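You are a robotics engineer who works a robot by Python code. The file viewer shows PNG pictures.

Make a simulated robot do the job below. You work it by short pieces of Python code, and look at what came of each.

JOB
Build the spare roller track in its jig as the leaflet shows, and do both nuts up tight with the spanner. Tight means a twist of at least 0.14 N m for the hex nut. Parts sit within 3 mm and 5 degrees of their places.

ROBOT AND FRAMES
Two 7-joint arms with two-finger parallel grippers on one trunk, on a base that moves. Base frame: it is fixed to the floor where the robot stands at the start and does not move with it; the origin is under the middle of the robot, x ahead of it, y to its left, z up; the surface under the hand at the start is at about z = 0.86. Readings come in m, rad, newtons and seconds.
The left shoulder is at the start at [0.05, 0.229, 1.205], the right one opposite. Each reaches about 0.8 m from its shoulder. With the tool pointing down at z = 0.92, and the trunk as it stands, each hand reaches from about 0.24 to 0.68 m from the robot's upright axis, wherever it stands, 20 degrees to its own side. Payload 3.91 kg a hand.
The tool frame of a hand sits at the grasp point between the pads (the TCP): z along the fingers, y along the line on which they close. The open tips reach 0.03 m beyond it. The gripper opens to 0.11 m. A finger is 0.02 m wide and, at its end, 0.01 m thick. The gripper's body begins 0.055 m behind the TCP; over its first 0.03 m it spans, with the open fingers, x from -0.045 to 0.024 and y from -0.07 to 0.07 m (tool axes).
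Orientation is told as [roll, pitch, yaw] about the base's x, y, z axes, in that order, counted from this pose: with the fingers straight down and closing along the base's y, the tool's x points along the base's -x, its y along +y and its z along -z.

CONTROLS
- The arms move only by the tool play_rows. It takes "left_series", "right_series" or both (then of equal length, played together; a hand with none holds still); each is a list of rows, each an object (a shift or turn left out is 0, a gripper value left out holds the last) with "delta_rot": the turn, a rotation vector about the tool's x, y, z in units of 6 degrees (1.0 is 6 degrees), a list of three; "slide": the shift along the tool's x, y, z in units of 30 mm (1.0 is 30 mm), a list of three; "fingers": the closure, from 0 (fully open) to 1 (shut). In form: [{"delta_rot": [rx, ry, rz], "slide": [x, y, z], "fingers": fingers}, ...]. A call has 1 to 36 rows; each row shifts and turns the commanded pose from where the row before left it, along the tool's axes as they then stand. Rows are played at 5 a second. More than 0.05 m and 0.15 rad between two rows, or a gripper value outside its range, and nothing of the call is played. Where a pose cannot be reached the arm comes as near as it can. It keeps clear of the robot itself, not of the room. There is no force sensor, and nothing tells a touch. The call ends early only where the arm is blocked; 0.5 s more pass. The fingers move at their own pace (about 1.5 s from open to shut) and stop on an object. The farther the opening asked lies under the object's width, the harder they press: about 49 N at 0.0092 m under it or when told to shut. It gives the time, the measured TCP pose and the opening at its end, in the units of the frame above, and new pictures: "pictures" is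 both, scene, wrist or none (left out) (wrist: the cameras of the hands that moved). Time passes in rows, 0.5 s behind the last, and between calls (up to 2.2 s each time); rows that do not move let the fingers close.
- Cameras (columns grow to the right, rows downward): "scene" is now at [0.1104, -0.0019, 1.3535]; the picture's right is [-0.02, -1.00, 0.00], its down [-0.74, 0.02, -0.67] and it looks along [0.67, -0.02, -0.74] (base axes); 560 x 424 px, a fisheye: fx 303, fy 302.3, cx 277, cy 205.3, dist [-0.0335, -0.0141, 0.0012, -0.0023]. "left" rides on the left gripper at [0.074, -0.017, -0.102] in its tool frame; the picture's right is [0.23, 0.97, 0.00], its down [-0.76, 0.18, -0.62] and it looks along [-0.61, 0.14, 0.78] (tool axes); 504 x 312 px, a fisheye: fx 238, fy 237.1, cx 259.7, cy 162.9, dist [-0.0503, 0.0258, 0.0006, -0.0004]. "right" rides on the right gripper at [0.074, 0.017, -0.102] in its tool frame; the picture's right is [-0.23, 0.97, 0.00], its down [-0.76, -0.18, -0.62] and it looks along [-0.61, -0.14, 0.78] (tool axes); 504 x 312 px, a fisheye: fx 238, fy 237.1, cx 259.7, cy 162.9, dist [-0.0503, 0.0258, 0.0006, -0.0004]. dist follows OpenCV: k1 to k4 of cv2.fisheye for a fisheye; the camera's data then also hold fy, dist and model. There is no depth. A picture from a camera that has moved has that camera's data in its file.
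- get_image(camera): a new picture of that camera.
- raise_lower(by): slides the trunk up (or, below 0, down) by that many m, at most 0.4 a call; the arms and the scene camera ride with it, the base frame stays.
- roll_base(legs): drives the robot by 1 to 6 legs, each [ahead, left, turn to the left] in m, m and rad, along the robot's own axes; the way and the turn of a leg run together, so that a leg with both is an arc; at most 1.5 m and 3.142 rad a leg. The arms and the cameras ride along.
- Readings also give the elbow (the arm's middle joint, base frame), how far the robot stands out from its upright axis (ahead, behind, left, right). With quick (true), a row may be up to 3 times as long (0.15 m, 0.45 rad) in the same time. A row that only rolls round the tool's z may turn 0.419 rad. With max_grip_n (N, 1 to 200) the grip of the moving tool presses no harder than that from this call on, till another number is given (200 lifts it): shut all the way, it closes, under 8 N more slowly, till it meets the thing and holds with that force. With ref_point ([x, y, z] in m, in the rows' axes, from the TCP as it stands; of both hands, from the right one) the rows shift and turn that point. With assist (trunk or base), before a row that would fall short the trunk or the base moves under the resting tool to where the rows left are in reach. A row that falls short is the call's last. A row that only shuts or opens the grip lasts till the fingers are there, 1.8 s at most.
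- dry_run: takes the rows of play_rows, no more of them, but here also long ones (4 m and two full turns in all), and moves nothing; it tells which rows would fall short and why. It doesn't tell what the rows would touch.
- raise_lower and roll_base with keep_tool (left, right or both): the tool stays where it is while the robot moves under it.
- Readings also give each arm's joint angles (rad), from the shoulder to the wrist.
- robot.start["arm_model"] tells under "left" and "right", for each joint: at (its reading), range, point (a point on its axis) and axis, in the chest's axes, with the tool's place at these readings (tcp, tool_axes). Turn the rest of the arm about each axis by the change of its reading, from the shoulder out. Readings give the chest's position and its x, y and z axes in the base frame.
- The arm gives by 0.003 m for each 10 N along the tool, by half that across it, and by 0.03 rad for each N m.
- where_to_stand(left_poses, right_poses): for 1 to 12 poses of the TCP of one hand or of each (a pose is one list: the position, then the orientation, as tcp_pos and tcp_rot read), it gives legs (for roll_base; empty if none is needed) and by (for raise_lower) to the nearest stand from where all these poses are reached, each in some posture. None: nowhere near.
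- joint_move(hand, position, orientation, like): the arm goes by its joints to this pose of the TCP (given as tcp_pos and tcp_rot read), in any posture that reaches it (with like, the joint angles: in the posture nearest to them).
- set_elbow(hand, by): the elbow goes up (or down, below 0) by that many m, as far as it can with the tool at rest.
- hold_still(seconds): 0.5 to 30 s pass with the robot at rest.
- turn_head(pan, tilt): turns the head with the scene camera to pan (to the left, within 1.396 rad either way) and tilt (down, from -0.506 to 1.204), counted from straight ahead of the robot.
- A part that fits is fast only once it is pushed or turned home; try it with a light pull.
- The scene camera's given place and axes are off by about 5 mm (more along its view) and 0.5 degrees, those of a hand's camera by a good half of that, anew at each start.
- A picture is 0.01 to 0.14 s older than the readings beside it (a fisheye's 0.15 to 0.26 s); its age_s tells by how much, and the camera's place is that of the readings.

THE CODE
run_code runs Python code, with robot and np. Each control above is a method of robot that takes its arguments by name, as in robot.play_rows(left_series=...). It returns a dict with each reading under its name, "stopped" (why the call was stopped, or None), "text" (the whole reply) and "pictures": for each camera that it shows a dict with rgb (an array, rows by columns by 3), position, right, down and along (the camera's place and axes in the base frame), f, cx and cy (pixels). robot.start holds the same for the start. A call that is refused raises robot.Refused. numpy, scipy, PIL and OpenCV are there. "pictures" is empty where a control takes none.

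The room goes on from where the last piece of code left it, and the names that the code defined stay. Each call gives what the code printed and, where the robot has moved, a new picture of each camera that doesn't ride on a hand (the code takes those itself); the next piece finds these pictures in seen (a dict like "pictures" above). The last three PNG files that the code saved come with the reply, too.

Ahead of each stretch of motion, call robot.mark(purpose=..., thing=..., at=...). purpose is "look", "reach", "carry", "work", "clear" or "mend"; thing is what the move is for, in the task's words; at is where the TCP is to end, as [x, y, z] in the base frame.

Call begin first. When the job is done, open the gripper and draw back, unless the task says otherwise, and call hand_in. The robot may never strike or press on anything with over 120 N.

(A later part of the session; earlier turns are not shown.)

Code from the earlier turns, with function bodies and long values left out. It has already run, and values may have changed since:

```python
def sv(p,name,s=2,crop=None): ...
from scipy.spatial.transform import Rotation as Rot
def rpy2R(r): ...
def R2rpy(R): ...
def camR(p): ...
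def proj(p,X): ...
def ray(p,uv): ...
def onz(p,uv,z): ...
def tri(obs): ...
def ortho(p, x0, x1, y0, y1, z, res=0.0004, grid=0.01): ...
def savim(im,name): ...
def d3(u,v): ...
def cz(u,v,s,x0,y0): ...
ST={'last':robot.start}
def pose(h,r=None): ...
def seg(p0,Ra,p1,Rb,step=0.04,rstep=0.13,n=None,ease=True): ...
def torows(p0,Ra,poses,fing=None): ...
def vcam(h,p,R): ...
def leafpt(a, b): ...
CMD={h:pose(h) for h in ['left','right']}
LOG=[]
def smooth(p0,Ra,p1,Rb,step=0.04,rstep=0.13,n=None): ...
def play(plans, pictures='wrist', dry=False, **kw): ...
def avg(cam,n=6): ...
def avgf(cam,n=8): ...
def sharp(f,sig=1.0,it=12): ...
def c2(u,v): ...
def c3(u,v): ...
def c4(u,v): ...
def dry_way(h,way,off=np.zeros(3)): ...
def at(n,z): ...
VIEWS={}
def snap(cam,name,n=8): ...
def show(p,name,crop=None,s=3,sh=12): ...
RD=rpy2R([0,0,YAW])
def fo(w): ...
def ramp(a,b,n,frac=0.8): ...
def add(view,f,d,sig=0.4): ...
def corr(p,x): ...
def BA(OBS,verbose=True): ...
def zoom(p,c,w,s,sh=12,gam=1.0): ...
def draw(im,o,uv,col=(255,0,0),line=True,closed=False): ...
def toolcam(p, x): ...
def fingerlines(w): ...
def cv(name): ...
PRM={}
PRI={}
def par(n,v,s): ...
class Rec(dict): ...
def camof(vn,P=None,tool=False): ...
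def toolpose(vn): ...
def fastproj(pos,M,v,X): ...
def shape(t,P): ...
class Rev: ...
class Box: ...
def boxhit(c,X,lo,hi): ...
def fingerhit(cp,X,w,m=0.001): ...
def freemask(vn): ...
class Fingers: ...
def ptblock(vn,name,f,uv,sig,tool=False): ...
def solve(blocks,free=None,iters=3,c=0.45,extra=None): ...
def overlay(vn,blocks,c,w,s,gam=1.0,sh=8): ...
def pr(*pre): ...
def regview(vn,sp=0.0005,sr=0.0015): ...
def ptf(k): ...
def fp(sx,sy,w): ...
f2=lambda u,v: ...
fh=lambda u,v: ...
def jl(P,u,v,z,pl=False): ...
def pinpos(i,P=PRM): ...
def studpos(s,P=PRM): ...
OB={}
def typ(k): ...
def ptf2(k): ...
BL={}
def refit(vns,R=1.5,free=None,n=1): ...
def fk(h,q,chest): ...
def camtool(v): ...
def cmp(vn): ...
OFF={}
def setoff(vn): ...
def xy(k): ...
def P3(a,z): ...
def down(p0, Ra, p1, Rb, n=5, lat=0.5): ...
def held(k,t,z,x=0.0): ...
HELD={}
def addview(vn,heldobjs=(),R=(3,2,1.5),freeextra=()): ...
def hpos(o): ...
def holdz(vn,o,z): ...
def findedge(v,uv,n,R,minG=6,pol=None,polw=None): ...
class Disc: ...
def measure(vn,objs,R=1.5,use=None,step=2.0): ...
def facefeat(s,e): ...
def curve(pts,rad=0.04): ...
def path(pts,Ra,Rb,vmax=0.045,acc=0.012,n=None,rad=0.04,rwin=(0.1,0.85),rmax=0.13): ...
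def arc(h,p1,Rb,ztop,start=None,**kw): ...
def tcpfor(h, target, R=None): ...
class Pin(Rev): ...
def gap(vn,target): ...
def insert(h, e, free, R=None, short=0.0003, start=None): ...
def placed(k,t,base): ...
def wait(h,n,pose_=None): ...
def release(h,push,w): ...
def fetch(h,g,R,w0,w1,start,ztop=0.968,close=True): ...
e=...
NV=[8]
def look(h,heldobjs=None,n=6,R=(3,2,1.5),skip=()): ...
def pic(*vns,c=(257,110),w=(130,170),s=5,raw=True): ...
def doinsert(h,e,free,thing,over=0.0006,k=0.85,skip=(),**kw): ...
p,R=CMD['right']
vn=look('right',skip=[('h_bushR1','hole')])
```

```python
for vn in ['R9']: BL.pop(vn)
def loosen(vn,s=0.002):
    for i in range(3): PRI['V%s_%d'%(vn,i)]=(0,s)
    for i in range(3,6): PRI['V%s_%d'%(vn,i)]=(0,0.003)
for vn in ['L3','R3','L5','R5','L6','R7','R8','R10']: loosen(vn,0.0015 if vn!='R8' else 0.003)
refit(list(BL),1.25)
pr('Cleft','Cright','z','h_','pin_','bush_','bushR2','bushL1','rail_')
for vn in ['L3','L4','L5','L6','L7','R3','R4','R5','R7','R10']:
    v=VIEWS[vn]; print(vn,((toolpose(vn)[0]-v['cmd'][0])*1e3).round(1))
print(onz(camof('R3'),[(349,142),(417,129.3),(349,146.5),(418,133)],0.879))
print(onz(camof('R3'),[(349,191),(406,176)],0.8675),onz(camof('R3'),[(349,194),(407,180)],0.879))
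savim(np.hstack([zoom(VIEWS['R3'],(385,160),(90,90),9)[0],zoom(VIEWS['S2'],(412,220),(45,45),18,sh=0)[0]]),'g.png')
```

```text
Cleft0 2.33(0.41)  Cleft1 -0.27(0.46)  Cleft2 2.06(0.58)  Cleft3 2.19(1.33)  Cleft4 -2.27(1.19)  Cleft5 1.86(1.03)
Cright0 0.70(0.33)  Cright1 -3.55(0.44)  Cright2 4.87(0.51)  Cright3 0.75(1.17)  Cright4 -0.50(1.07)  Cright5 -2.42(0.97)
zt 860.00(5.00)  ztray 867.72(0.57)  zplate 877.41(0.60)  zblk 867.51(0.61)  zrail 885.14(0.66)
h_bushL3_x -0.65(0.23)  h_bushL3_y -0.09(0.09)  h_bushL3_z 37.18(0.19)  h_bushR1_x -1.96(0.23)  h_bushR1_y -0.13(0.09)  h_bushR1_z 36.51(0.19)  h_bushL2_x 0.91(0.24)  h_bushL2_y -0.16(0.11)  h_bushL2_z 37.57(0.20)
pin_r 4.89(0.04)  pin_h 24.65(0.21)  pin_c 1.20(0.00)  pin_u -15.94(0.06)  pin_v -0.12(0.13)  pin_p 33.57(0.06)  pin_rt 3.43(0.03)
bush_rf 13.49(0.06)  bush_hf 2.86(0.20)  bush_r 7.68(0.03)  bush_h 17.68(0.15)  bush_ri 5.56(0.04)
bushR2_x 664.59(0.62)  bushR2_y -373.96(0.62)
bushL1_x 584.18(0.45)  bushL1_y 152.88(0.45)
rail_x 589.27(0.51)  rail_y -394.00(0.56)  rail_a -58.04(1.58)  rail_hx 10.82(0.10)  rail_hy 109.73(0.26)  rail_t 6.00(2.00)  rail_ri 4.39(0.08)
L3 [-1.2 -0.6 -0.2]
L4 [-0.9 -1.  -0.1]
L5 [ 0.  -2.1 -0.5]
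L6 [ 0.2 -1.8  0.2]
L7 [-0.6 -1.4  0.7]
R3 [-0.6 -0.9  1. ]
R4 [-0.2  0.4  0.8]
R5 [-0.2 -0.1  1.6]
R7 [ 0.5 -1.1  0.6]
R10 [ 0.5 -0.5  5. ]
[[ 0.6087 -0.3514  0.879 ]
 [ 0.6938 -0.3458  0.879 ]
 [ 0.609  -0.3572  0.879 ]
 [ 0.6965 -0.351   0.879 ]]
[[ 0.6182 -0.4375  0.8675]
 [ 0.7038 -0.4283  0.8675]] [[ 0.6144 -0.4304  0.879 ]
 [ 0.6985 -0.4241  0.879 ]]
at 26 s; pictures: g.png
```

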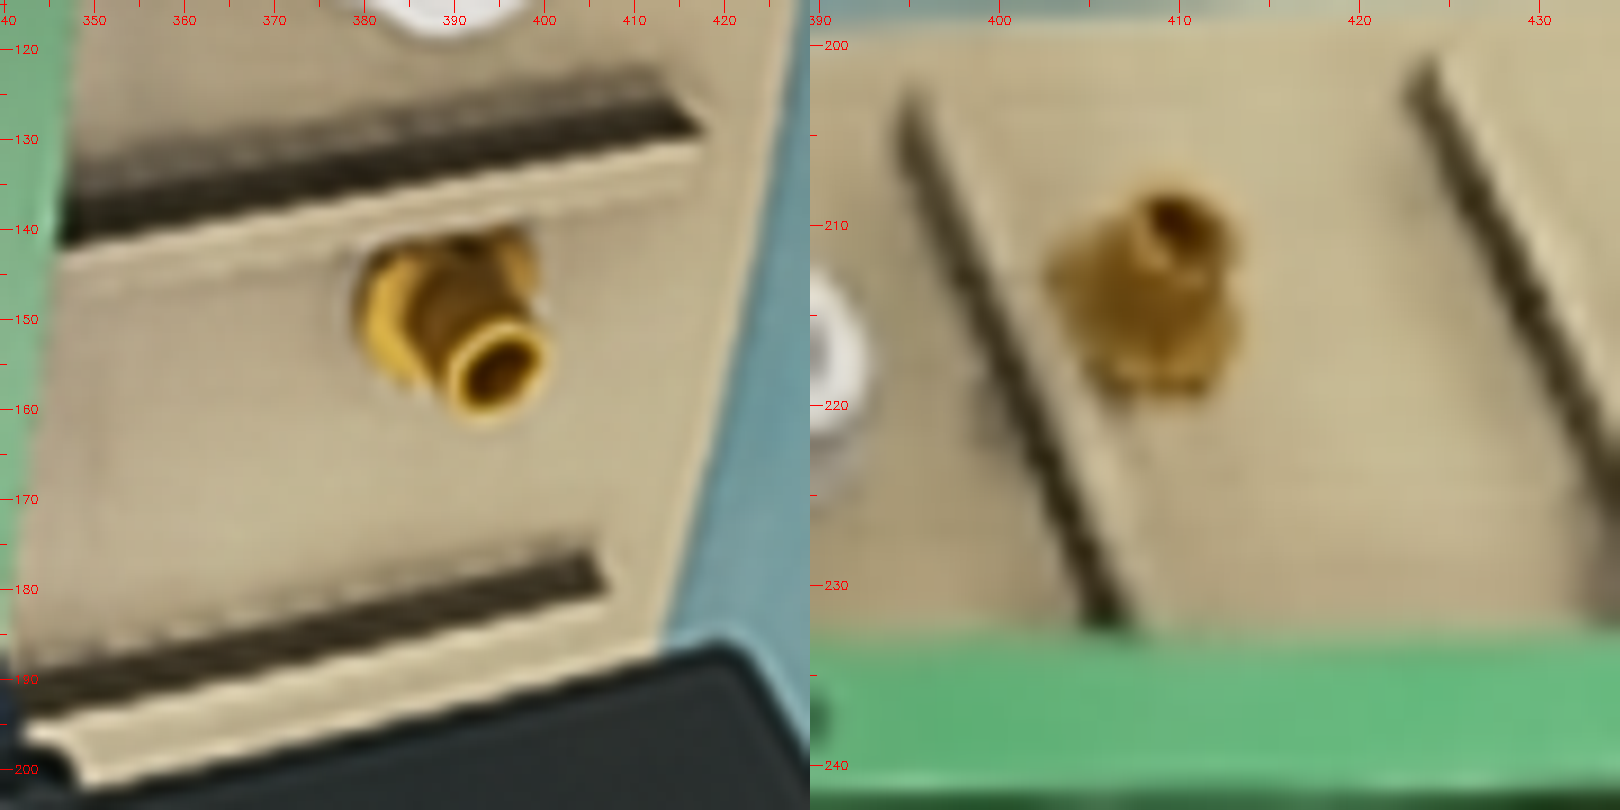

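```python
OFFP={'left':{'tray':np.array([-0.0007,-0.0012,0.0003]),'jig':np.array([0.0,-0.0018,-0.0003])},'right':{'tray':np.array([-0.0003,0,0.0009]),'jig':np.array([0.0005,-0.0008,0.0007])}}
other={'left':'right','right':'left'}
def swap(h,unload,wrel,g,wg,target,thing,Rg=None,Rt=None,ztop=0.968,delay=5,grip=20,close=True):
    """hand h lets go at the jig and fetches at g; the other hand carries its part to hover at target"""
    o=other[h]; Rg=RD if Rg is None else Rg; Rt=RD if Rt is None else Rt
    p,R=CMD[h]; q=(p+[0,0,unload],R)
    a,fa=([q,q],[None,fo(wrel)]) if abs(unload)>0.0004 else ([q],[fo(wrel)])
    OFF[h]=OFFP[h]['tray']
    b,fb=fetch(h,g,Rg,wrel,wg,a[-1],ztop=ztop,close=close)
    plan={h:(a+b,fa+fb)}
    nb=len(a)+len(b)-(1 if close else 0)
    if target is not None:
        OFF[o]=OFFP[o]['jig']; t=tcpfor(o,target,Rt); c=arc(o,t,Rt,ztop)
        c=wait(o,max(len(a)+delay-3,nb-len(c)))+c
        n=max(len(c),nb)
        if close:
            # shut once both hands have arrived
            ps=(a+b)[:-1]; fs=(fa+fb)[:-1]; ps+= [ps[-1]]*(n-len(ps)+1); fs+=[None]*(n-len(fs))+[1.0]; plan[h]=(ps,fs)
        else: c=c+[c[-1]]*2
        plan[o]=(c,None)
    elif not close: plan[h]=(a+b+[b[-1]]*2,fa+fb+[None]*2)
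    d=play(plan,dry=True)
    assert 'every row' in d['text']
    robot.mark(purpose='reach',thing=thing,at=list(map(float,g)))
    return play(plan,pictures=None,max_grip_n=grip)
def grasped(h,k,t,z):
    OB.pop(k); HELD[h]=held(k,t,z); vn=look(h)
    for i in range(2): holdz(vn,HELD[h],PRM['ztray']); addview(vn,[HELD[h]],R=(1.5,))
    p,R=toolpose(vn); print('grasped',k,(hpos(HELD[h])*1e3).round(2),'world',p+R@hpos(HELD[h]),'before',xy(k)); return vn
def doinsert(h,e,free,thing,over=0.0008,k=0.9,skip=(),**kw):
    e=np.array(e); e[:2]*=k
    ps=insert(h,e,free,short=-over); ps+=[ps[-1]]*2
    robot.mark(purpose='carry',thing=thing,at=ps[-1][0].tolist())
    play({h:(ps,None)},pictures=None,**kw)
    return look(h,skip=skip)
r=swap('right',0.0033,0.030,P3(xy('bushR2'),0.9045),0.036,pinpos(2)+[0,0,0.034],'bush')
placed('B5','bush',lambda P:pinpos(5,P))
a=grasped('right','bushR2','bush',0.037); b=look('left'); e=gap(b,pinpos(2)); pic(a,b,w=(150,200))
```

```text
every row is in reach
right t 31.4 at [ 0.6666 -0.3734  0.9069] rot [ 0.001  0.006 -1.517] err mm [1.7 0.6 3.3] rerr [ 0.006 -0.001  0.003] open 0.0142 q [1.326, 0.888, -1.557, 1.447, -1.7, 1.375, -1.054]
left t 31.4 at [ 0.5549 -0.0565  0.9502] rot [-0.001  0.002 -1.521] err mm [-0.7 -1.9  0.9] rerr [ 0.002  0.001 -0.001] open 0.0153 q [1.384, 0.291, -1.574, 1.738, 1.388, -1.546, -0.072]
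R11 seen-cmd [ 0.13 -0.57  4.35] [4.5 1.1 1.8] [('h_bushR2', array([ 1.15,  0.2 , 38.48]))]
grasped bushR2 [ 0.06 -0.12 40.37] world [ 0.665  -0.3738  0.8677] before [ 0.6646 -0.374 ]
L12 seen-cmd [-1.26 -0.8   2.21] [1.9 2.2 1.2] [('h_bushL2', array([ 0.6 , -0.08, 37.66]))]
L12 held base [ 0.5542 -0.0547  0.9138] target [ 0.5554 -0.0555  0.8774] to go mm [  1.25  -0.76 -36.41]
at 31 s; pictures: scene, g.png
```

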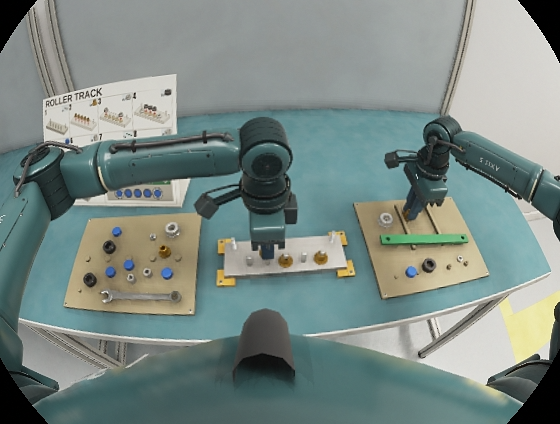

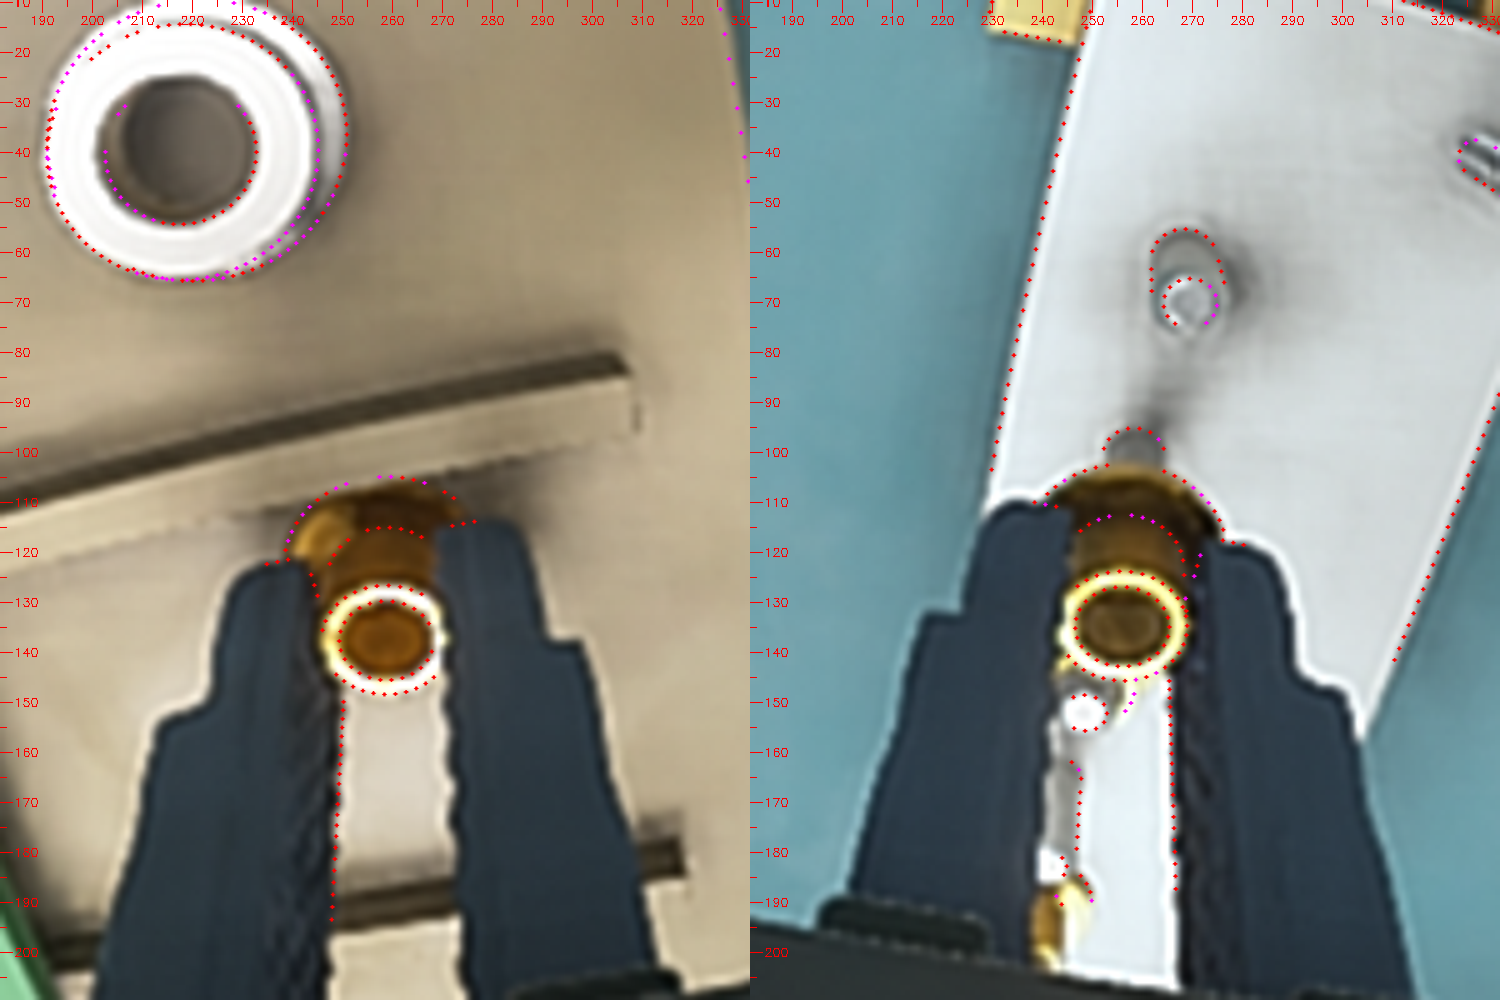

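```python
def rebase(vn):
    v=VIEWS[vn]; h=v['cam']; p,R=toolpose(vn); CMD[h]=(p,CMD[h][1])
for h in OFFP:
    for k in OFFP[h]: OFFP[h][k]=np.zeros(3)
    OFF[h]=np.zeros(3)
rebase(a); rebase(b)
VIEWS[a]['skip']=[('h_bushR2','b0')]
vn=doinsert('left',e,-e[2]-PRM['pin_h'],'bush',skip=[('h_bushL2','hole')]); gap(vn,pinpos(2)); pic(vn)
```

```text
left t 33.1 at [ 0.5563 -0.0566  0.9158] rot [-0.002  0.002 -1.521] err mm [ 0.8 -0.5  1.5] rerr [ 0.002  0.002 -0.001] open 0.0153 q [1.325, 0.283, -1.613, 1.695, 1.326, -1.494, -0.096]
L13 seen-cmd [0.56 0.3  1.88] [ 3.1  4.3 -1.6] [('h_bushL2', array([ 0.7 , -0.22, 37.57]))]
L13 held base [ 0.5556 -0.055   0.8786] target [ 0.5554 -0.0555  0.8774] to go mm [-0.2  -0.52 -1.18]
at 33 s; pictures: scene, g.png
```

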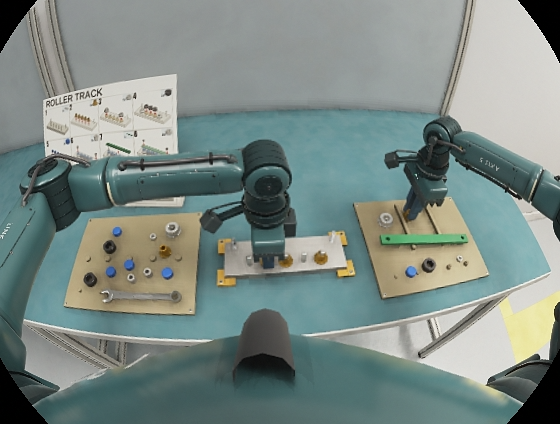

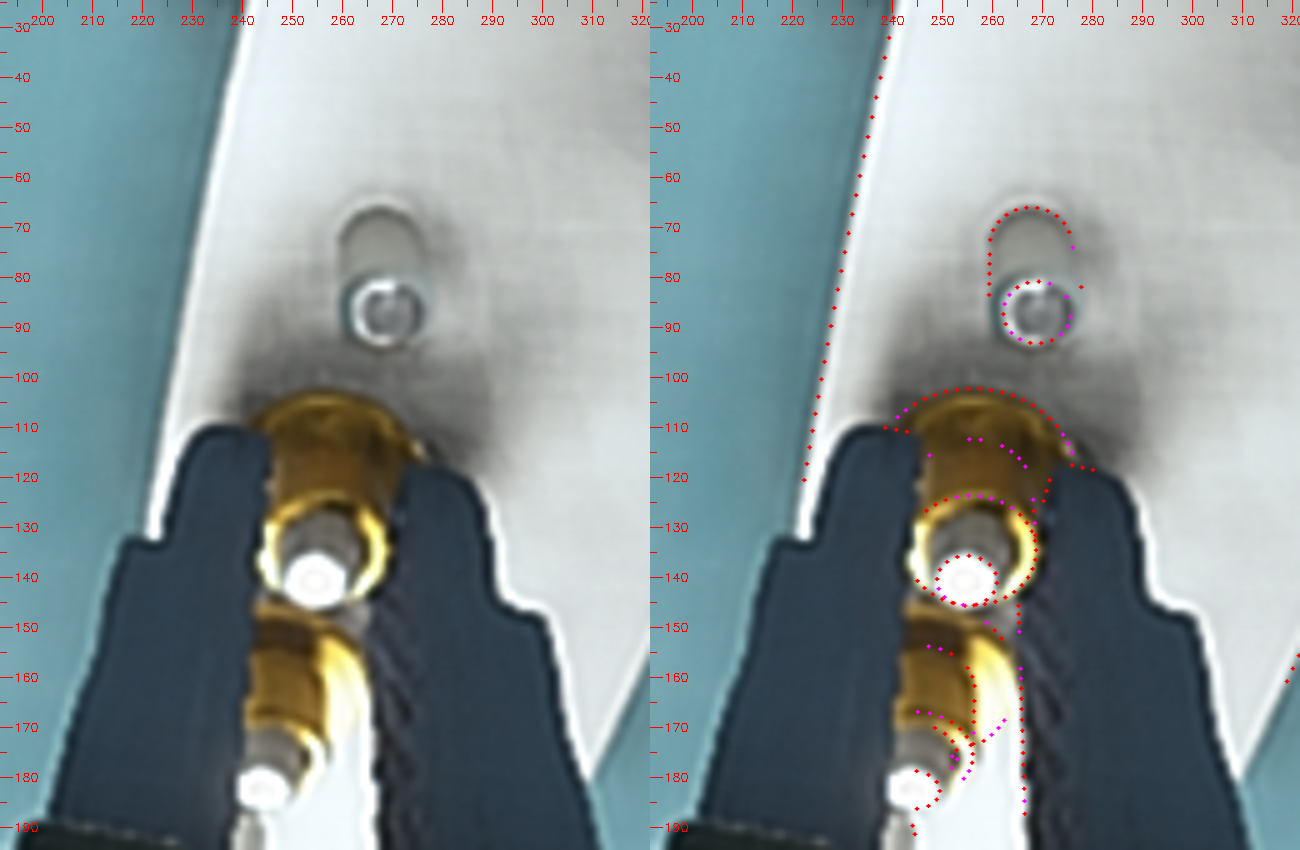

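```python
CONS=[]
s=open('fit.py').read(); i=s.index('def solve'); j=s.index('SD={}')
t=s[i:j].replace("def solve(blocks,free=None,iters=3,c=0.45,extra=None):","def solve(blocks,free=None,iters=3,c=0.45,extra=None):\n    vset={b['vn'] for b in blocks}; cons=[k for k in CONS if k['vn'] in vset]")
t=t.replace("        for k,i in ix.items(): H[i,i]","""        for k_ in cons:
            r=k_['f']()/k_['sig']; k_['r']=r*k_['sig']; cols=[]; J=[]
            for k in k_['names']:
                if k in ix:
                    PRM[k]+=1e-6; J.append((k_['f']()/k_['sig']-r)/1e-6); PRM[k]-=1e-6; cols.append(ix[k])
            if cols: J=np.array(J).T; H[np.ix_(cols,cols)]+=J.T@J; g[cols]+=J.T@r
        for k,i in ix.items(): H[i,i]""")
exec(t)
def constrain(vn,o,target,sig):
    rec=Rec(PRM); target(rec); o.base(rec); c=VIEWS[vn]['cam']
    names=sorted(rec.used)+['%s%s%d'%(a,c,i) for a in 'CD' for i in range(6)]+['V%s_%d'%(vn,i) for i in range(6)]
    def f():
        p,R=toolpose(vn); return p+R@o.base(PRM)-target(PRM)
    CONS.append(dict(vn=vn,f=f,sig=np.array(sig),names=names,name=o.name))
def ontray(vn,k):
    o=VIEWS[vn]['held'][0]; PRI[o.name+'_z']=(PRM[o.name+'_z'],0.005)
    constrain(vn,o,lambda P:np.array([P[k+'_x'],P[k+'_y'],P['ztray']]),[0.003,0.0003,0.0001])
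def seated(vn,target,sz=0.0002,sxy=0.0003): constrain(vn,VIEWS[vn]['held'][0],target,[sxy,sxy,sz])
for vn,k in [('L4','bushL3'),('R4','bushR1'),('L7','bushL2'),('R11','bushR2')]: ontray(vn,k)
seated('L13',lambda P:pinpos(2,P)); seated('R10',lambda P:pinpos(5,P)); seated('L6',lambda P:pinpos(3,P),0.001)
refit(list(BL),1.25,n=2)
for c in CONS: print(c['vn'],c['name'],(c['r']*1e3).round(2))
pr('Cleft','Cright','z','h_','pin_','bush_','bushL1','steelL','steelR')
gap('L12',pinpos(2)); gap('L5',pinpos(3)); gap('R7',pinpos(5))
```

```text
L4 h_bushL3 [ 0.06 -0.09  0.01]
R4 h_bushR1 [ 0.44 -0.18  0.  ]
L7 h_bushL2 [ 0.21 -0.   -0.03]
R11 h_bushR2 [ 0.2   0.   -0.01]
L13 h_bushL2 [0.37 0.13 0.14]
R10 h_bushR1 [-0.11 -0.07  0.07]
L6 h_bushL3 [0.41 0.12 0.76]
Cleft0 2.27(0.37)  Cleft1 -0.05(0.46)  Cleft2 1.09(0.64)  Cleft3 2.12(1.18)  Cleft4 -1.97(1.05)  Cleft5 1.80(0.95)
Cright0 0.67(0.31)  Cright1 -3.18(0.44)  Cright2 4.30(0.59)  Cright3 0.58(1.03)  Cright4 -0.38(0.98)  Cright5 -2.90(0.90)
zt 860.00(5.00)  ztray 868.42(0.67)  zplate 878.45(0.68)  zblk 868.41(0.69)  zrail 885.64(0.68)
h_bushL3_x -0.46(0.31)  h_bushL3_y -0.18(0.09)  h_bushL3_z 36.36(0.63)  h_bushR1_x -1.83(0.30)  h_bushR1_y -0.12(0.09)  h_bushR1_z 35.84(0.61)  h_bushL2_x 0.71(0.30)  h_bushL2_y -0.16(0.09)  h_bushL2_z 37.19(0.62)  h_bushR2_x 0.45(0.32)  h_bushR2_y 0.00(0.14)  h_bushR2_z 39.25(0.64)
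pin_r 4.94(0.03)  pin_h 24.33(0.15)  pin_c 1.20(0.00)  pin_u -15.87(0.05)  pin_v -0.24(0.08)  pin_p 33.58(0.05)  pin_rt 3.49(0.03)
bush_rf 13.58(0.05)  bush_hf 2.87(0.17)  bush_r 7.71(0.03)  bush_h 17.56(0.11)  bush_ri 5.59(0.03)
bushL1_x 583.91(0.43)  bushL1_y 152.88(0.44)
steelL_x 640.02(0.48)  steelL_y 146.04(0.45)
steelR_x 653.65(0.41)  steelR_y -312.93(0.40)
L12 held base [ 0.5539 -0.0549  0.9139] target [ 0.5552 -0.0553  0.8784] to go mm [  1.25  -0.46 -35.44]
L5 held base [ 0.558 -0.091  0.911] target [ 0.557  -0.0889  0.8784] to go mm [ -0.96   2.1  -32.6 ]
R7 held base [ 0.5613 -0.1578  0.9114] target [ 0.5607 -0.1559  0.8784] to go mm [ -0.63   1.86 -32.95]
at 33 s; pictures: none, as the robot has not moved
```

```python
rebase('L13'); rebase('R11'); CMD['left']=(CMD['left'][0]-[0,0,0.0004],CMD['left'][1])
r=swap('left',0,0.030,P3(xy('bushL1'),0.905),0.036,pinpos(4)+[0,0,0.034],'bush')
placed('B2','bush',lambda P:pinpos(2,P))
def grasped(h,k,t,z):
    OB.pop(k); HELD[h]=held(k,t,z); vn=look(h); ontray(vn,k); addview(vn,[HELD[h]],R=(1.5,1.25))
    p,R=toolpose(vn); print('grasped',k,(hpos(HELD[h])*1e3).round(2),'world',p+R@hpos(HELD[h]),'before',xy(k)); rebase(vn); return vn
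def hover(h,target):
    o=HELD[h]; k=o.name+'_z'; old=PRI[k]; PRI[k]=(PRM[k],0.00005); vn=look(h); PRI[k]=old; rebase(vn); return vn,gap(vn,target)
a=grasped('left','bushL1','bush',0.0365); b,e=hover('right',pinpos(4)); pic(a,b,w=(150,200))
```

```text
every row is in reach
left t 37.6 at [0.584  0.1522 0.9021] rot [ 0.     0.006 -1.521] err mm [ 0.1 -0.7 -2.9] rerr [ 0.006  0.    -0.001] open 0.0244 q [1.309, 0.857, -1.606, 1.847, 1.337, -1.401, -0.506]
right t 37.6 at [ 0.5608 -0.1235  0.9493] rot [ 0.001  0.001 -1.516] err mm [ 1.9 -0.6 -2.4] rerr [ 0.001 -0.001  0.004] open 0.0139 q [1.389, 0.478, -1.573, 1.847, -1.751, 1.531, -0.251]
L14 seen-cmd [-0.53 -1.44 -3.7 ] [ 6.9  0.2 -1.9] [('h_bushL1', array([ 2.08,  0.07, 34.53]))]
grasped bushL1 [ 2.75 -0.08 33.07] world [0.5831 0.1543 0.8683] before [0.5839 0.1529]
R15 seen-cmd [ 0.9  -1.13 -2.11] [ 0.2 -1.2  2.7] [('h_bushR2', array([ 0.41, -0.09, 39.26]))]
R15 held base [ 0.5597 -0.1236  0.9103] target [ 0.5588 -0.1224  0.8784] to go mm [ -0.85   1.18 -31.89]
at 38 s; pictures: scene, g.png
```

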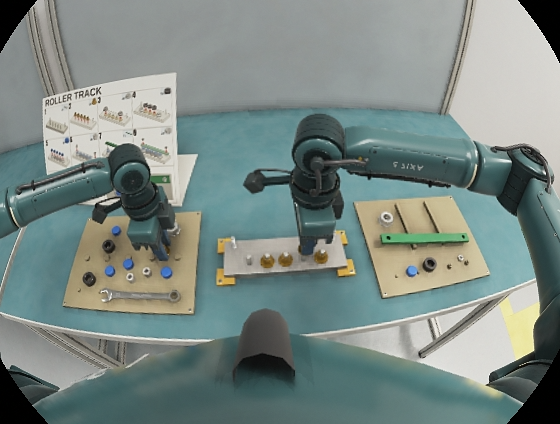

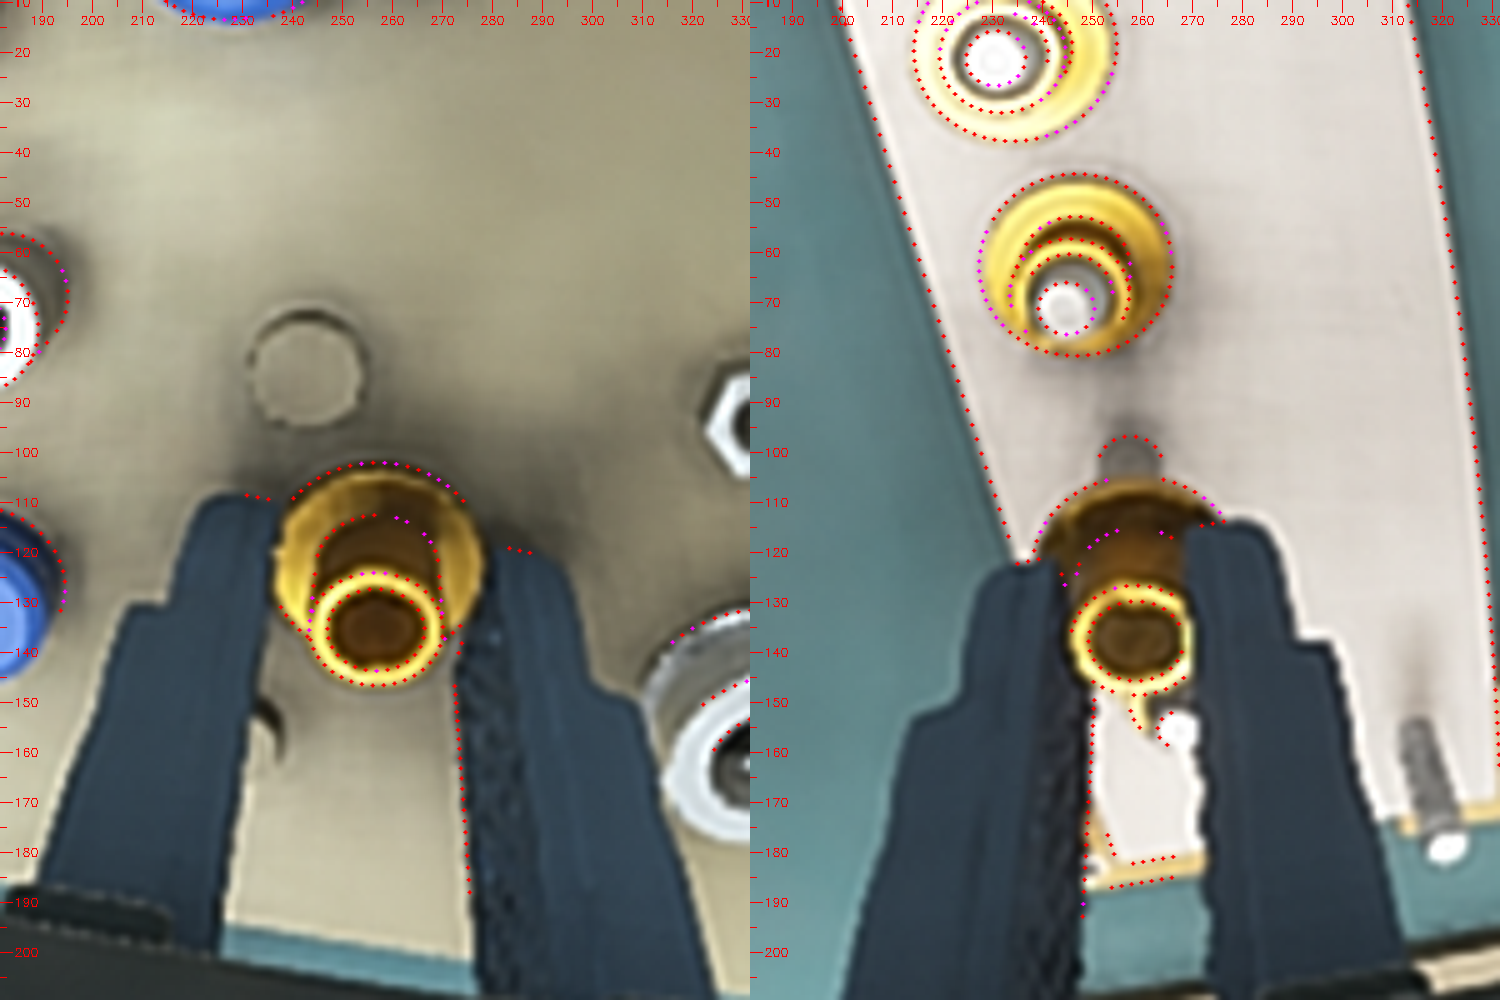

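```python
p,R=CMD['left']; tp,tR=toolpose(a); bw=tp+tR@hpos(HELD['left'])
PRM['bushL1_x'],PRM['bushL1_y']=bw[:2]
CONS[:]=[c for c in CONS if c['vn']!=a]
g=P3(bw,PRM['ztray']+0.0368)
ee=np.array(e); ee[:2]*=0.9
pr_=insert('right',ee,-e[2]-PRM['pin_h'],short=-0.0005)
pl=[(p,R),(p,R),(p,R),((p+g)/2,R),(g,R),(g,R),(g,R)]; fl=[fo(0.032)]+[None]*5+[1.0]
robot.mark(purpose='mend',thing='bush',at=g.tolist())
play({'left':(pl,fl),'right':(pr_,None)},pictures=None)
par('bushL1b_x',bw[0],0.001); par('bushL1b_y',bw[1],0.001); OB['bushL1b']=None
a=grasped('left','bushL1b','bush',0.0368); b=look('right',skip=[('h_bushR2','hole')]); gap(b,pinpos(4)); pic(a,b,w=(150,200))
print([(l['t'],l['chest position'][2],l['trunk travel left (down, up)']) for l in LOG])
for vn,v in VIEWS.items():
    if v['cam']!='scene' and 'cmd' in v and 'V%s_0'%vn in PRM:
        s_=toolpose(vn)[0]; print(vn,'read-seen',((v['tcp'][0]-s_)*1e3).round(1),'fk-seen',((fk(v['cam'],v['q'],v['chest'])[0]-s_)*1e3).round(1),'camd-seen',((camtool(v)[0]-s_)*1e3).round(1),'seen-cmd',((s_-v['cmd'][0])*1e3).round(1))
```

```text
left t 40.2 at [0.5842 0.1555 0.9044] rot [ 0.     0.006 -1.521] err mm [ 1.1  1.2 -0.8] rerr [ 0.006  0.    -0.001] open 0.0143 q [1.314, 0.867, -1.6, 1.854, 1.344, -1.407, -0.515]
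right t 40.2 at [ 0.5585 -0.1213  0.9176] rot [ 0.007  0.003 -1.518] err mm [-0.5  1.6  0.4] rerr [ 0.003 -0.007  0.002] open 0.0139 q [1.337, 0.471, -1.611, 1.827, -1.817, 1.48, -0.251]
L16 seen-cmd [ 0.05  0.74 -0.18] [ 6.9 -0.3 -3.1] [('h_bushL1b', array([-0.39, -0.14, 36.01]))]
grasped bushL1b [-0.79 -0.03 36.63] world [0.5832 0.1546 0.8684] before [0.5831 0.1543]
R17 seen-cmd [-0.62  0.16  1.03] [ 3.1 -2.5  3.3] [('h_bushR2', array([ 0.26, -0.03, 39.  ]))]
R17 held base [ 0.5584 -0.1224  0.8792] target [ 0.5588 -0.1224  0.8784] to go mm [ 0.41 -0.02 -0.78]
[(3.3, 1.206, [-0.425, 0.078]), (10.9, 1.2087, [-0.424, 0.079]), (13.7, 1.2087, [-0.429, 0.074]), (17.4, 1.2098, [-0.429, 0.074]), (19.1, 1.2098, [-0.429, 0.074]), (24.1, 1.2077, [-0.429, 0.074]), (25.6, 1.2078, [-0.429, 0.074]), (26.1, 1.2078, [-0.429, 0.074]), (31.4, 1.2076, [-0.429, 0.074]), (33.1, 1.2078, [-0.429, 0.074]), (37.6, 1.2059, [-0.429, 0.074]), (40.2, 1.2059, [-0.425, 0.078])]
R2 read-seen [-0.4  0.7 -1.7] fk-seen [-0.7  1.1 -0.7] camd-seen [ 0.4 -0.4  0.9] seen-cmd [ 0.4 -0.7  1.7]
L3 read-seen [ 0.2 -1.   0.2] fk-seen [ 0.9 -0.  -0.9] camd-seen [ 0.4  0.4 -1.3] seen-cmd [-1.4 -0.7 -0.3]
R3 read-seen [ 0.5 -0.5 -1. ] fk-seen [-0.1  0.5 -1.7] camd-seen [-1.  -0.4  0.6] seen-cmd [-0.6 -0.9  1. ]
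L4 read-seen [1.2 0.5 0. ] fk-seen [ 1.3  0.7 -0.2] camd-seen [-0.5 -0.6 -0.2] seen-cmd [-1.  -1.  -0.3]
R4 read-seen [0.2 0.3 0. ] fk-seen [ 0.5  1.3 -0.7] camd-seen [-0.5  0.4 -0.3] seen-cmd [-0.2  0.5  0.8]
L5 read-seen [ 0.4  1.1 -0.7] fk-seen [ 0.4  2.  -2.7] camd-seen [ 0.1  1.4 -1. ] seen-cmd [-0.  -2.3 -0.9]
R5 read-seen [ 0.6  0.6 -0.3] fk-seen [ 0.1  1.4 -0.9] camd-seen [-0.8 -0.4  0.2] seen-cmd [-0.2 -0.   1.6]
L6 read-seen [-0.3  0.5 -1.7] fk-seen [ 0.4  0.9 -1.8] camd-seen [ 0.2  1.  -0.5] seen-cmd [ 0.2 -2.  -0.2]
L7 read-seen [ 1.1  1.  -0.4] fk-seen [ 0.8 -0.2  0.2] camd-seen [ 0.7 -0.  -0.2] seen-cmd [-0.7 -1.5  0.7]
R7 read-seen [ 0.7  0.2 -0. ] fk-seen [0.4 2.  0.2] camd-seen [ 0.3 -0.3  0.9] seen-cmd [ 0.3 -1.3  0.5]
R8 read-seen [-0.6  0.7 -4.2] fk-seen [ 0.6  1.3 -2.5] camd-seen [ 0.1  0.9 -2.1] seen-cmd [ 0.3 -0.5  4.3]
R9 read-seen [-0.5  0.8 -4.2] fk-seen [ 0.7  1.3 -2.5] camd-seen [ 0.1  1.  -2.2] seen-cmd [ 0.2 -0.6  4.3]
R10 read-seen [-0.6  0.8 -2.1] fk-seen [ 0.2  1.2 -0.5] camd-seen [ 2.3 -0.2 -1.1] seen-cmd [ 0.2 -0.6  5.2]
R11 read-seen [ 1.7  0.8 -0.8] fk-seen [ 0.1  0.3 -1.2] camd-seen [ 0.3  0.6 -0.3] seen-cmd [ 0.  -0.2  4.1]
L12 read-seen [ 0.7 -0.9 -0.9] fk-seen [ 0.3 -0.7 -1.4] camd-seen [ 0.3 -0.5 -0.2] seen-cmd [-1.4 -1.   1.8]
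L13 read-seen [ 0.4 -0.6  0. ] fk-seen [-0.2  0.7 -0.9] camd-seen [-0.4 -0.2 -0.3] seen-cmd [0.4 0.1 1.5]
L14 read-seen [0.7 0.8 0.7] fk-seen [0.2 1.1 0.4] camd-seen [0.1 0.8 0.7] seen-cmd [-0.6 -1.5 -3.6]
R15 read-seen [ 1.   0.5 -0.3] fk-seen [-0.2  1.  -0.3] camd-seen [ 0.6 -1.2 -0.3] seen-cmd [ 0.9 -1.1 -2.1]
L16 read-seen [ 1.   0.4 -0.6] fk-seen [ 0.1 -0.3  1. ] camd-seen [0.2 0.6 0.7] seen-cmd [ 0.   0.8 -0.2]
R17 read-seen [ 0.1  1.5 -0.6] fk-seen [-0.2  0.6 -0. ] camd-seen [ 0.5  0.  -0.2] seen-cmd [-0.6  0.2  1. ]
at 40 s; pictures: scene, g.png
```

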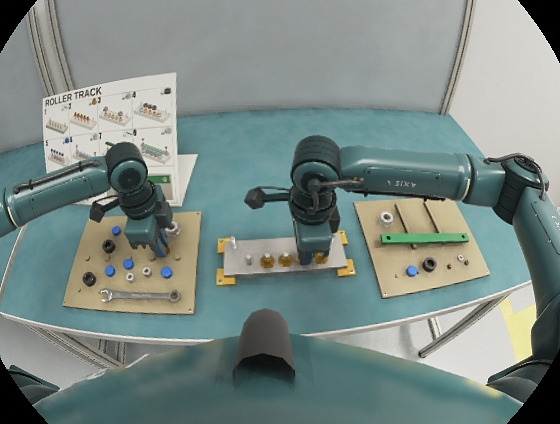

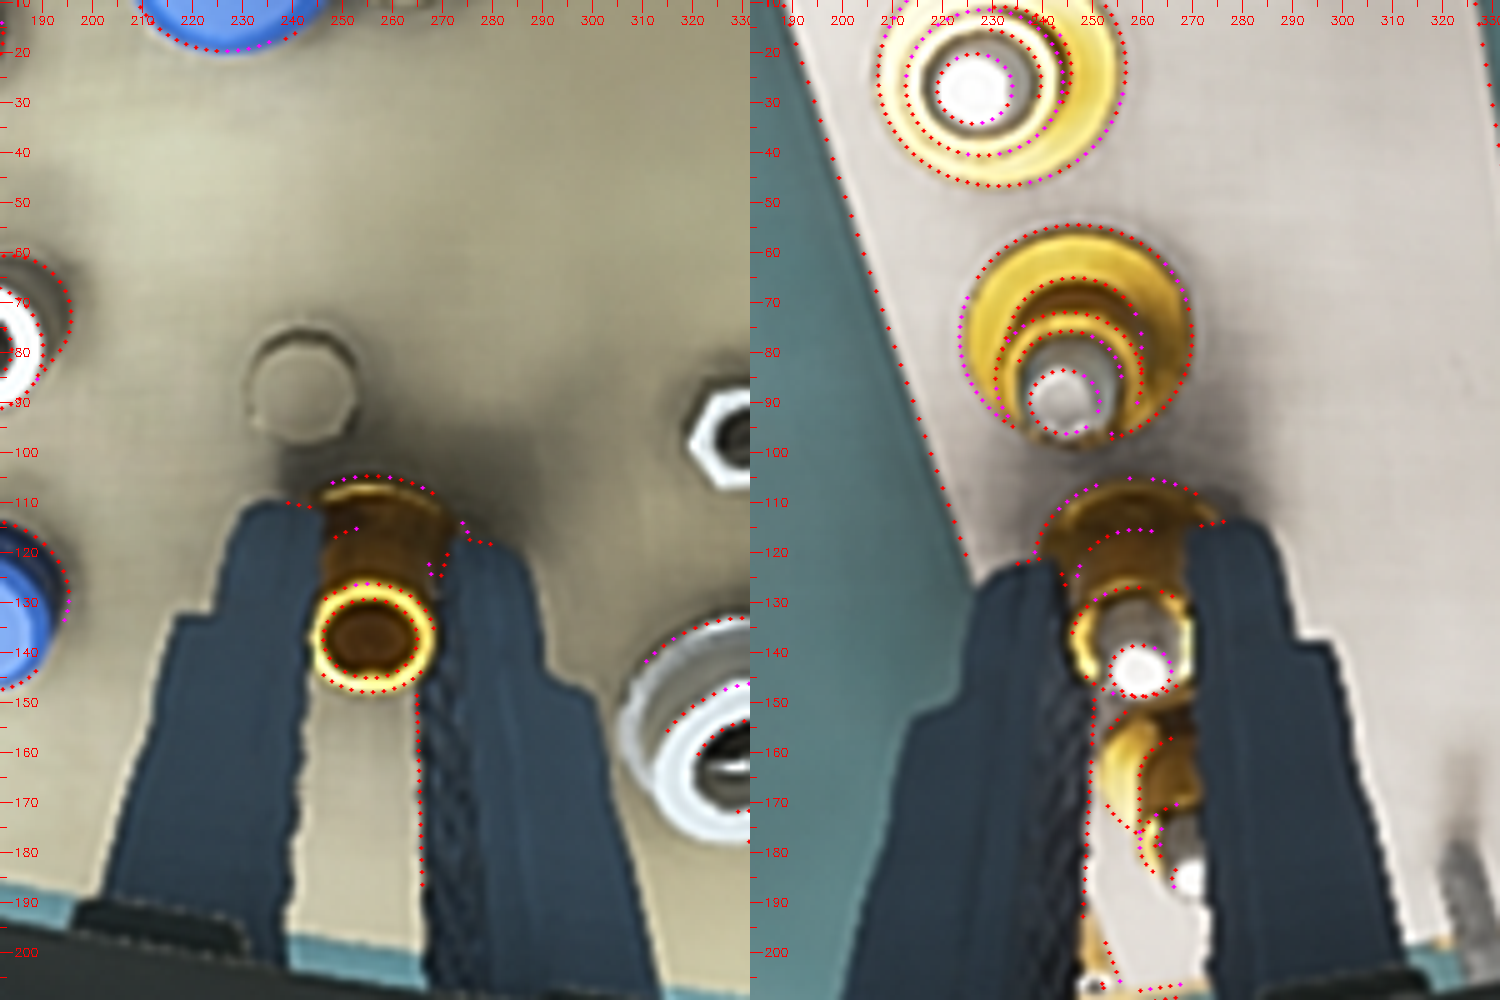

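```python
seated('R17',lambda P:pinpos(4,P),0.0004)
def contactbase(vn,d=0.0006): rebase(vn); h=VIEWS[vn]['cam']; CMD[h]=(CMD[h][0]-[0,0,d],CMD[h][1])
contactbase('R17')
def trayhover(h,k,R=(3,2,1.5)):
    HELD[h]=None; vn=look(h,[]); old=xy(k)
    solve(BL[vn]+[b for v in BL if v!=vn for b in BL[v] if b['ob'].name==k],free=lambda n:n.startswith('V'+vn+'_') or n in(k+'_x',k+'_y'))
    rebase(vn); print(k,xy(k),'moved',((xy(k)-old)*1e3).round(2),'tool',CMD[h][0]); return vn
def both_down(hg,g,hi,e,free,thing,over=0.0005,grip=20,Rg=None,k=0.9):
    plan={}
    if hi:
        ee=np.array(e); ee[:2]*=k; ps=insert(hi,ee,free,short=-over); plan[hi]=(ps+[ps[-1]]*(0 if hg else 2),None)
    if hg:
        pg=down(*CMD[hg],np.array(g),CMD[hg][1] if Rg is None else Rg,4); n=max(len(pg),len(plan[hi][0]) if hi else 0)
        pg+=[pg[-1]]*(n-len(pg)+1); plan[hg]=(pg,[None]*n+[1.0])
    if hi: robot.mark(purpose='carry',thing=thing,at=plan[hi][0][-1][0].tolist())
    else: robot.mark(purpose='reach',thing=thing,at=list(map(float,g)))
    return play(plan,pictures=None,max_grip_n=grip)
zt=lambda:PRM['ztray']
r=swap('right',0,0.030,P3(xy('steelR'),zt()+0.0348+0.02),0.048,pinpos(1)+[0,0,0.034],'steel roller',close=False)
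placed('B4','bush',lambda P:pinpos(4,P))
a=trayhover('right','steelR'); b,e=hover('left',pinpos(1)); pic(a,b,w=(150,200))
```

```text
every row is in reach
right t 43.8 at [ 0.6546 -0.3124  0.9218] rot [ 0.002 -0.005 -1.515] err mm [ 1.   0.5 -1.4] rerr [-0.005 -0.002  0.005] open 0.0476 q [1.346, 0.815, -1.539, 1.559, -1.728, 1.438, -0.874]
left t 43.8 at [ 0.5517 -0.0222  0.9493] rot [ 0.    -0.001 -1.519] err mm [-1.6 -1.2  0.2] rerr [-0.001 -0.     0.001] open 0.0142 q [1.372, 0.4, -1.56, 1.82, 1.377, -1.552, -0.099]
R18 seen-cmd [ 0.54 -0.78 -0.61] [-2.5  2.4  6.1] []
steelR [ 0.6536 -0.3129] moved [-0.06  0.03] tool [ 0.6542 -0.3137  0.9226]
L19 seen-cmd [-0.52 -1.44 -0.35] [ 0.1 -0.  -0.5] [('h_bushL1b', array([-0.98, -0.01, 36.63]))]
L19 held base [ 0.5529 -0.0234  0.9121] target [ 0.5533 -0.0218  0.8784] to go mm [  0.49   1.63 -33.65]
at 44 s; pictures: scene, g.png
```

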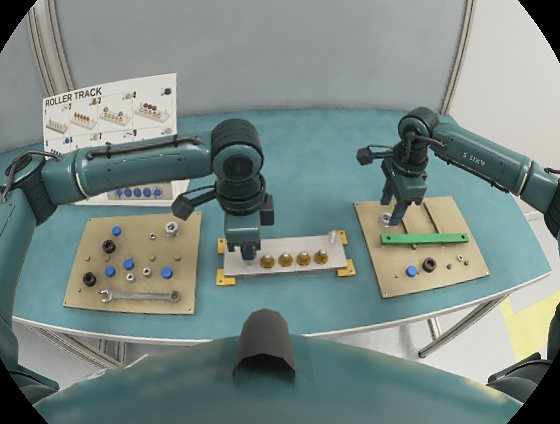

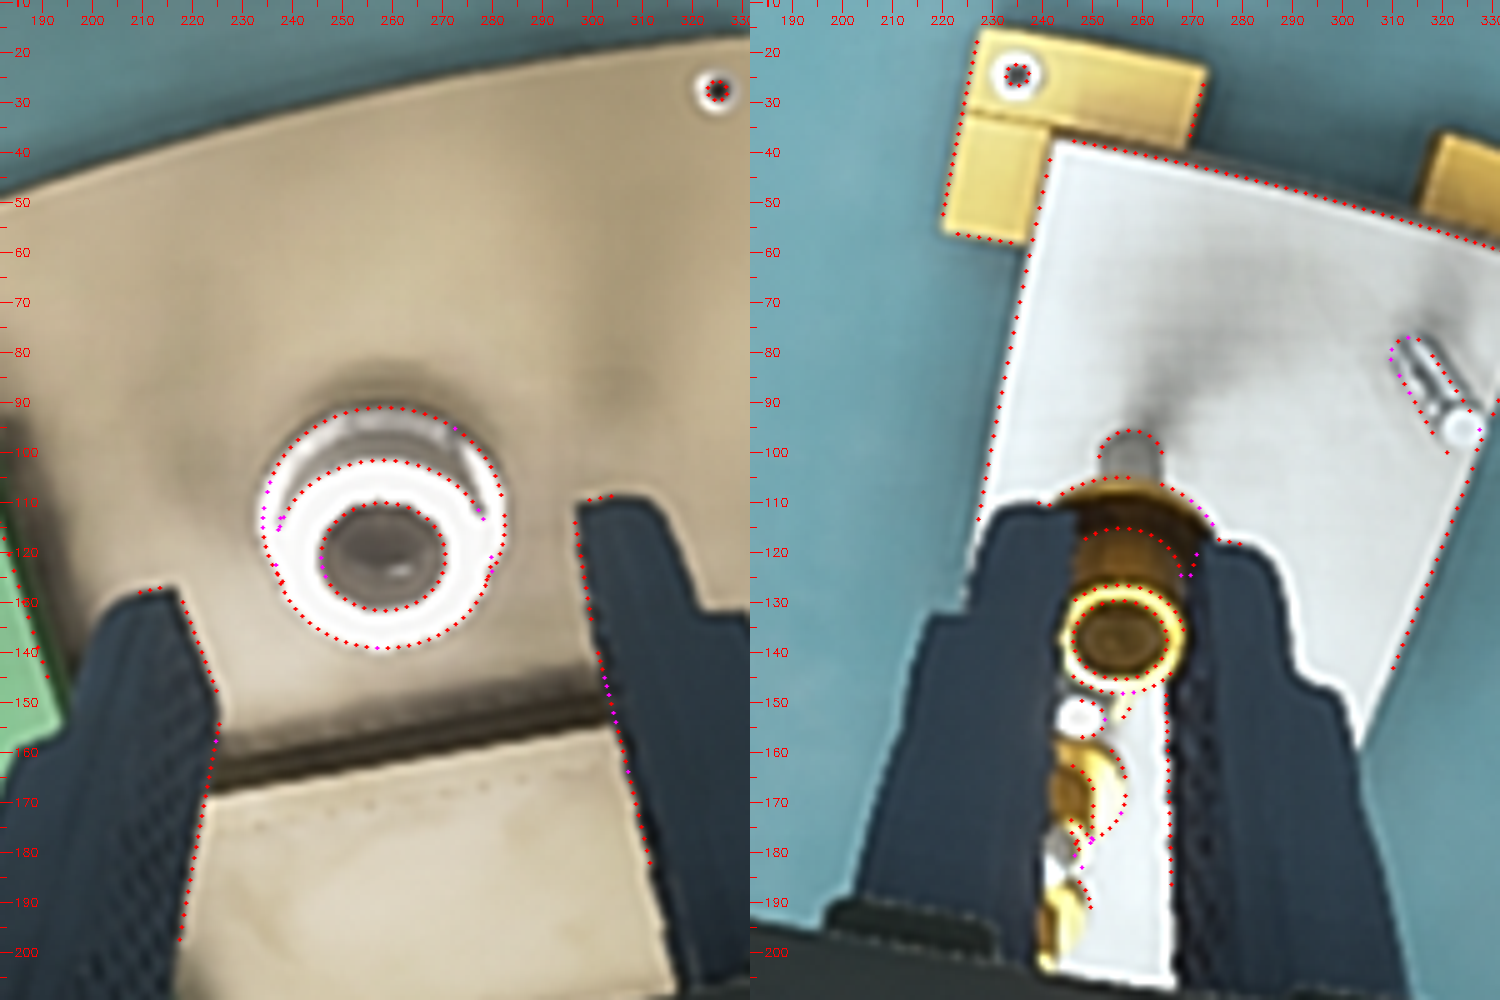

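```python
r=both_down('right',P3(xy('steelR'),zt()+0.0348),'left',e,-e[2]-PRM['pin_h'],'bush')
a=grasped('right','steelR','steel',0.0348); b=look('left',skip=[('h_bushL1b','hole')]); gap(b,pinpos(1)); pic(a,b,w=(150,200))
```

```text
left t 46.9 at [ 0.5533 -0.0208  0.9144] rot [ 0.    -0.001 -1.519] err mm [ 0.1  0.2 -0.2] rerr [-0.001 -0.     0.001] open 0.0142 q [1.33, 0.398, -1.614, 1.791, 1.323, -1.487, -0.113]
right t 46.9 at [ 0.653  -0.3106  0.9039] rot [ 0.002 -0.005 -1.515] err mm [-0.6  2.3  0.7] rerr [-0.005 -0.002  0.005] open 0.0281 q [1.314, 0.801, -1.552, 1.541, -1.751, 1.401, -0.871]
R20 seen-cmd [-0.35  1.66  0.22] [-2.4  0.9  6.1] [('h_steelR', array([-1.11,  0.08, 34.09]))]
grasped steelR [-1.59 -0.05 34.96] world [ 0.6532 -0.3129  0.8684] before [ 0.6536 -0.3129]
L21 seen-cmd [0.57 0.25 0.65] [ 0.6  0.6 -0.4] [('h_bushL1b', array([ 0.12, -0.29, 34.71]))]
L21 held base [ 0.5535 -0.0206  0.8805] target [ 0.5533 -0.0218  0.8784] to go mm [-0.16 -1.2  -2.07]
at 47 s; pictures: scene, g.png
```

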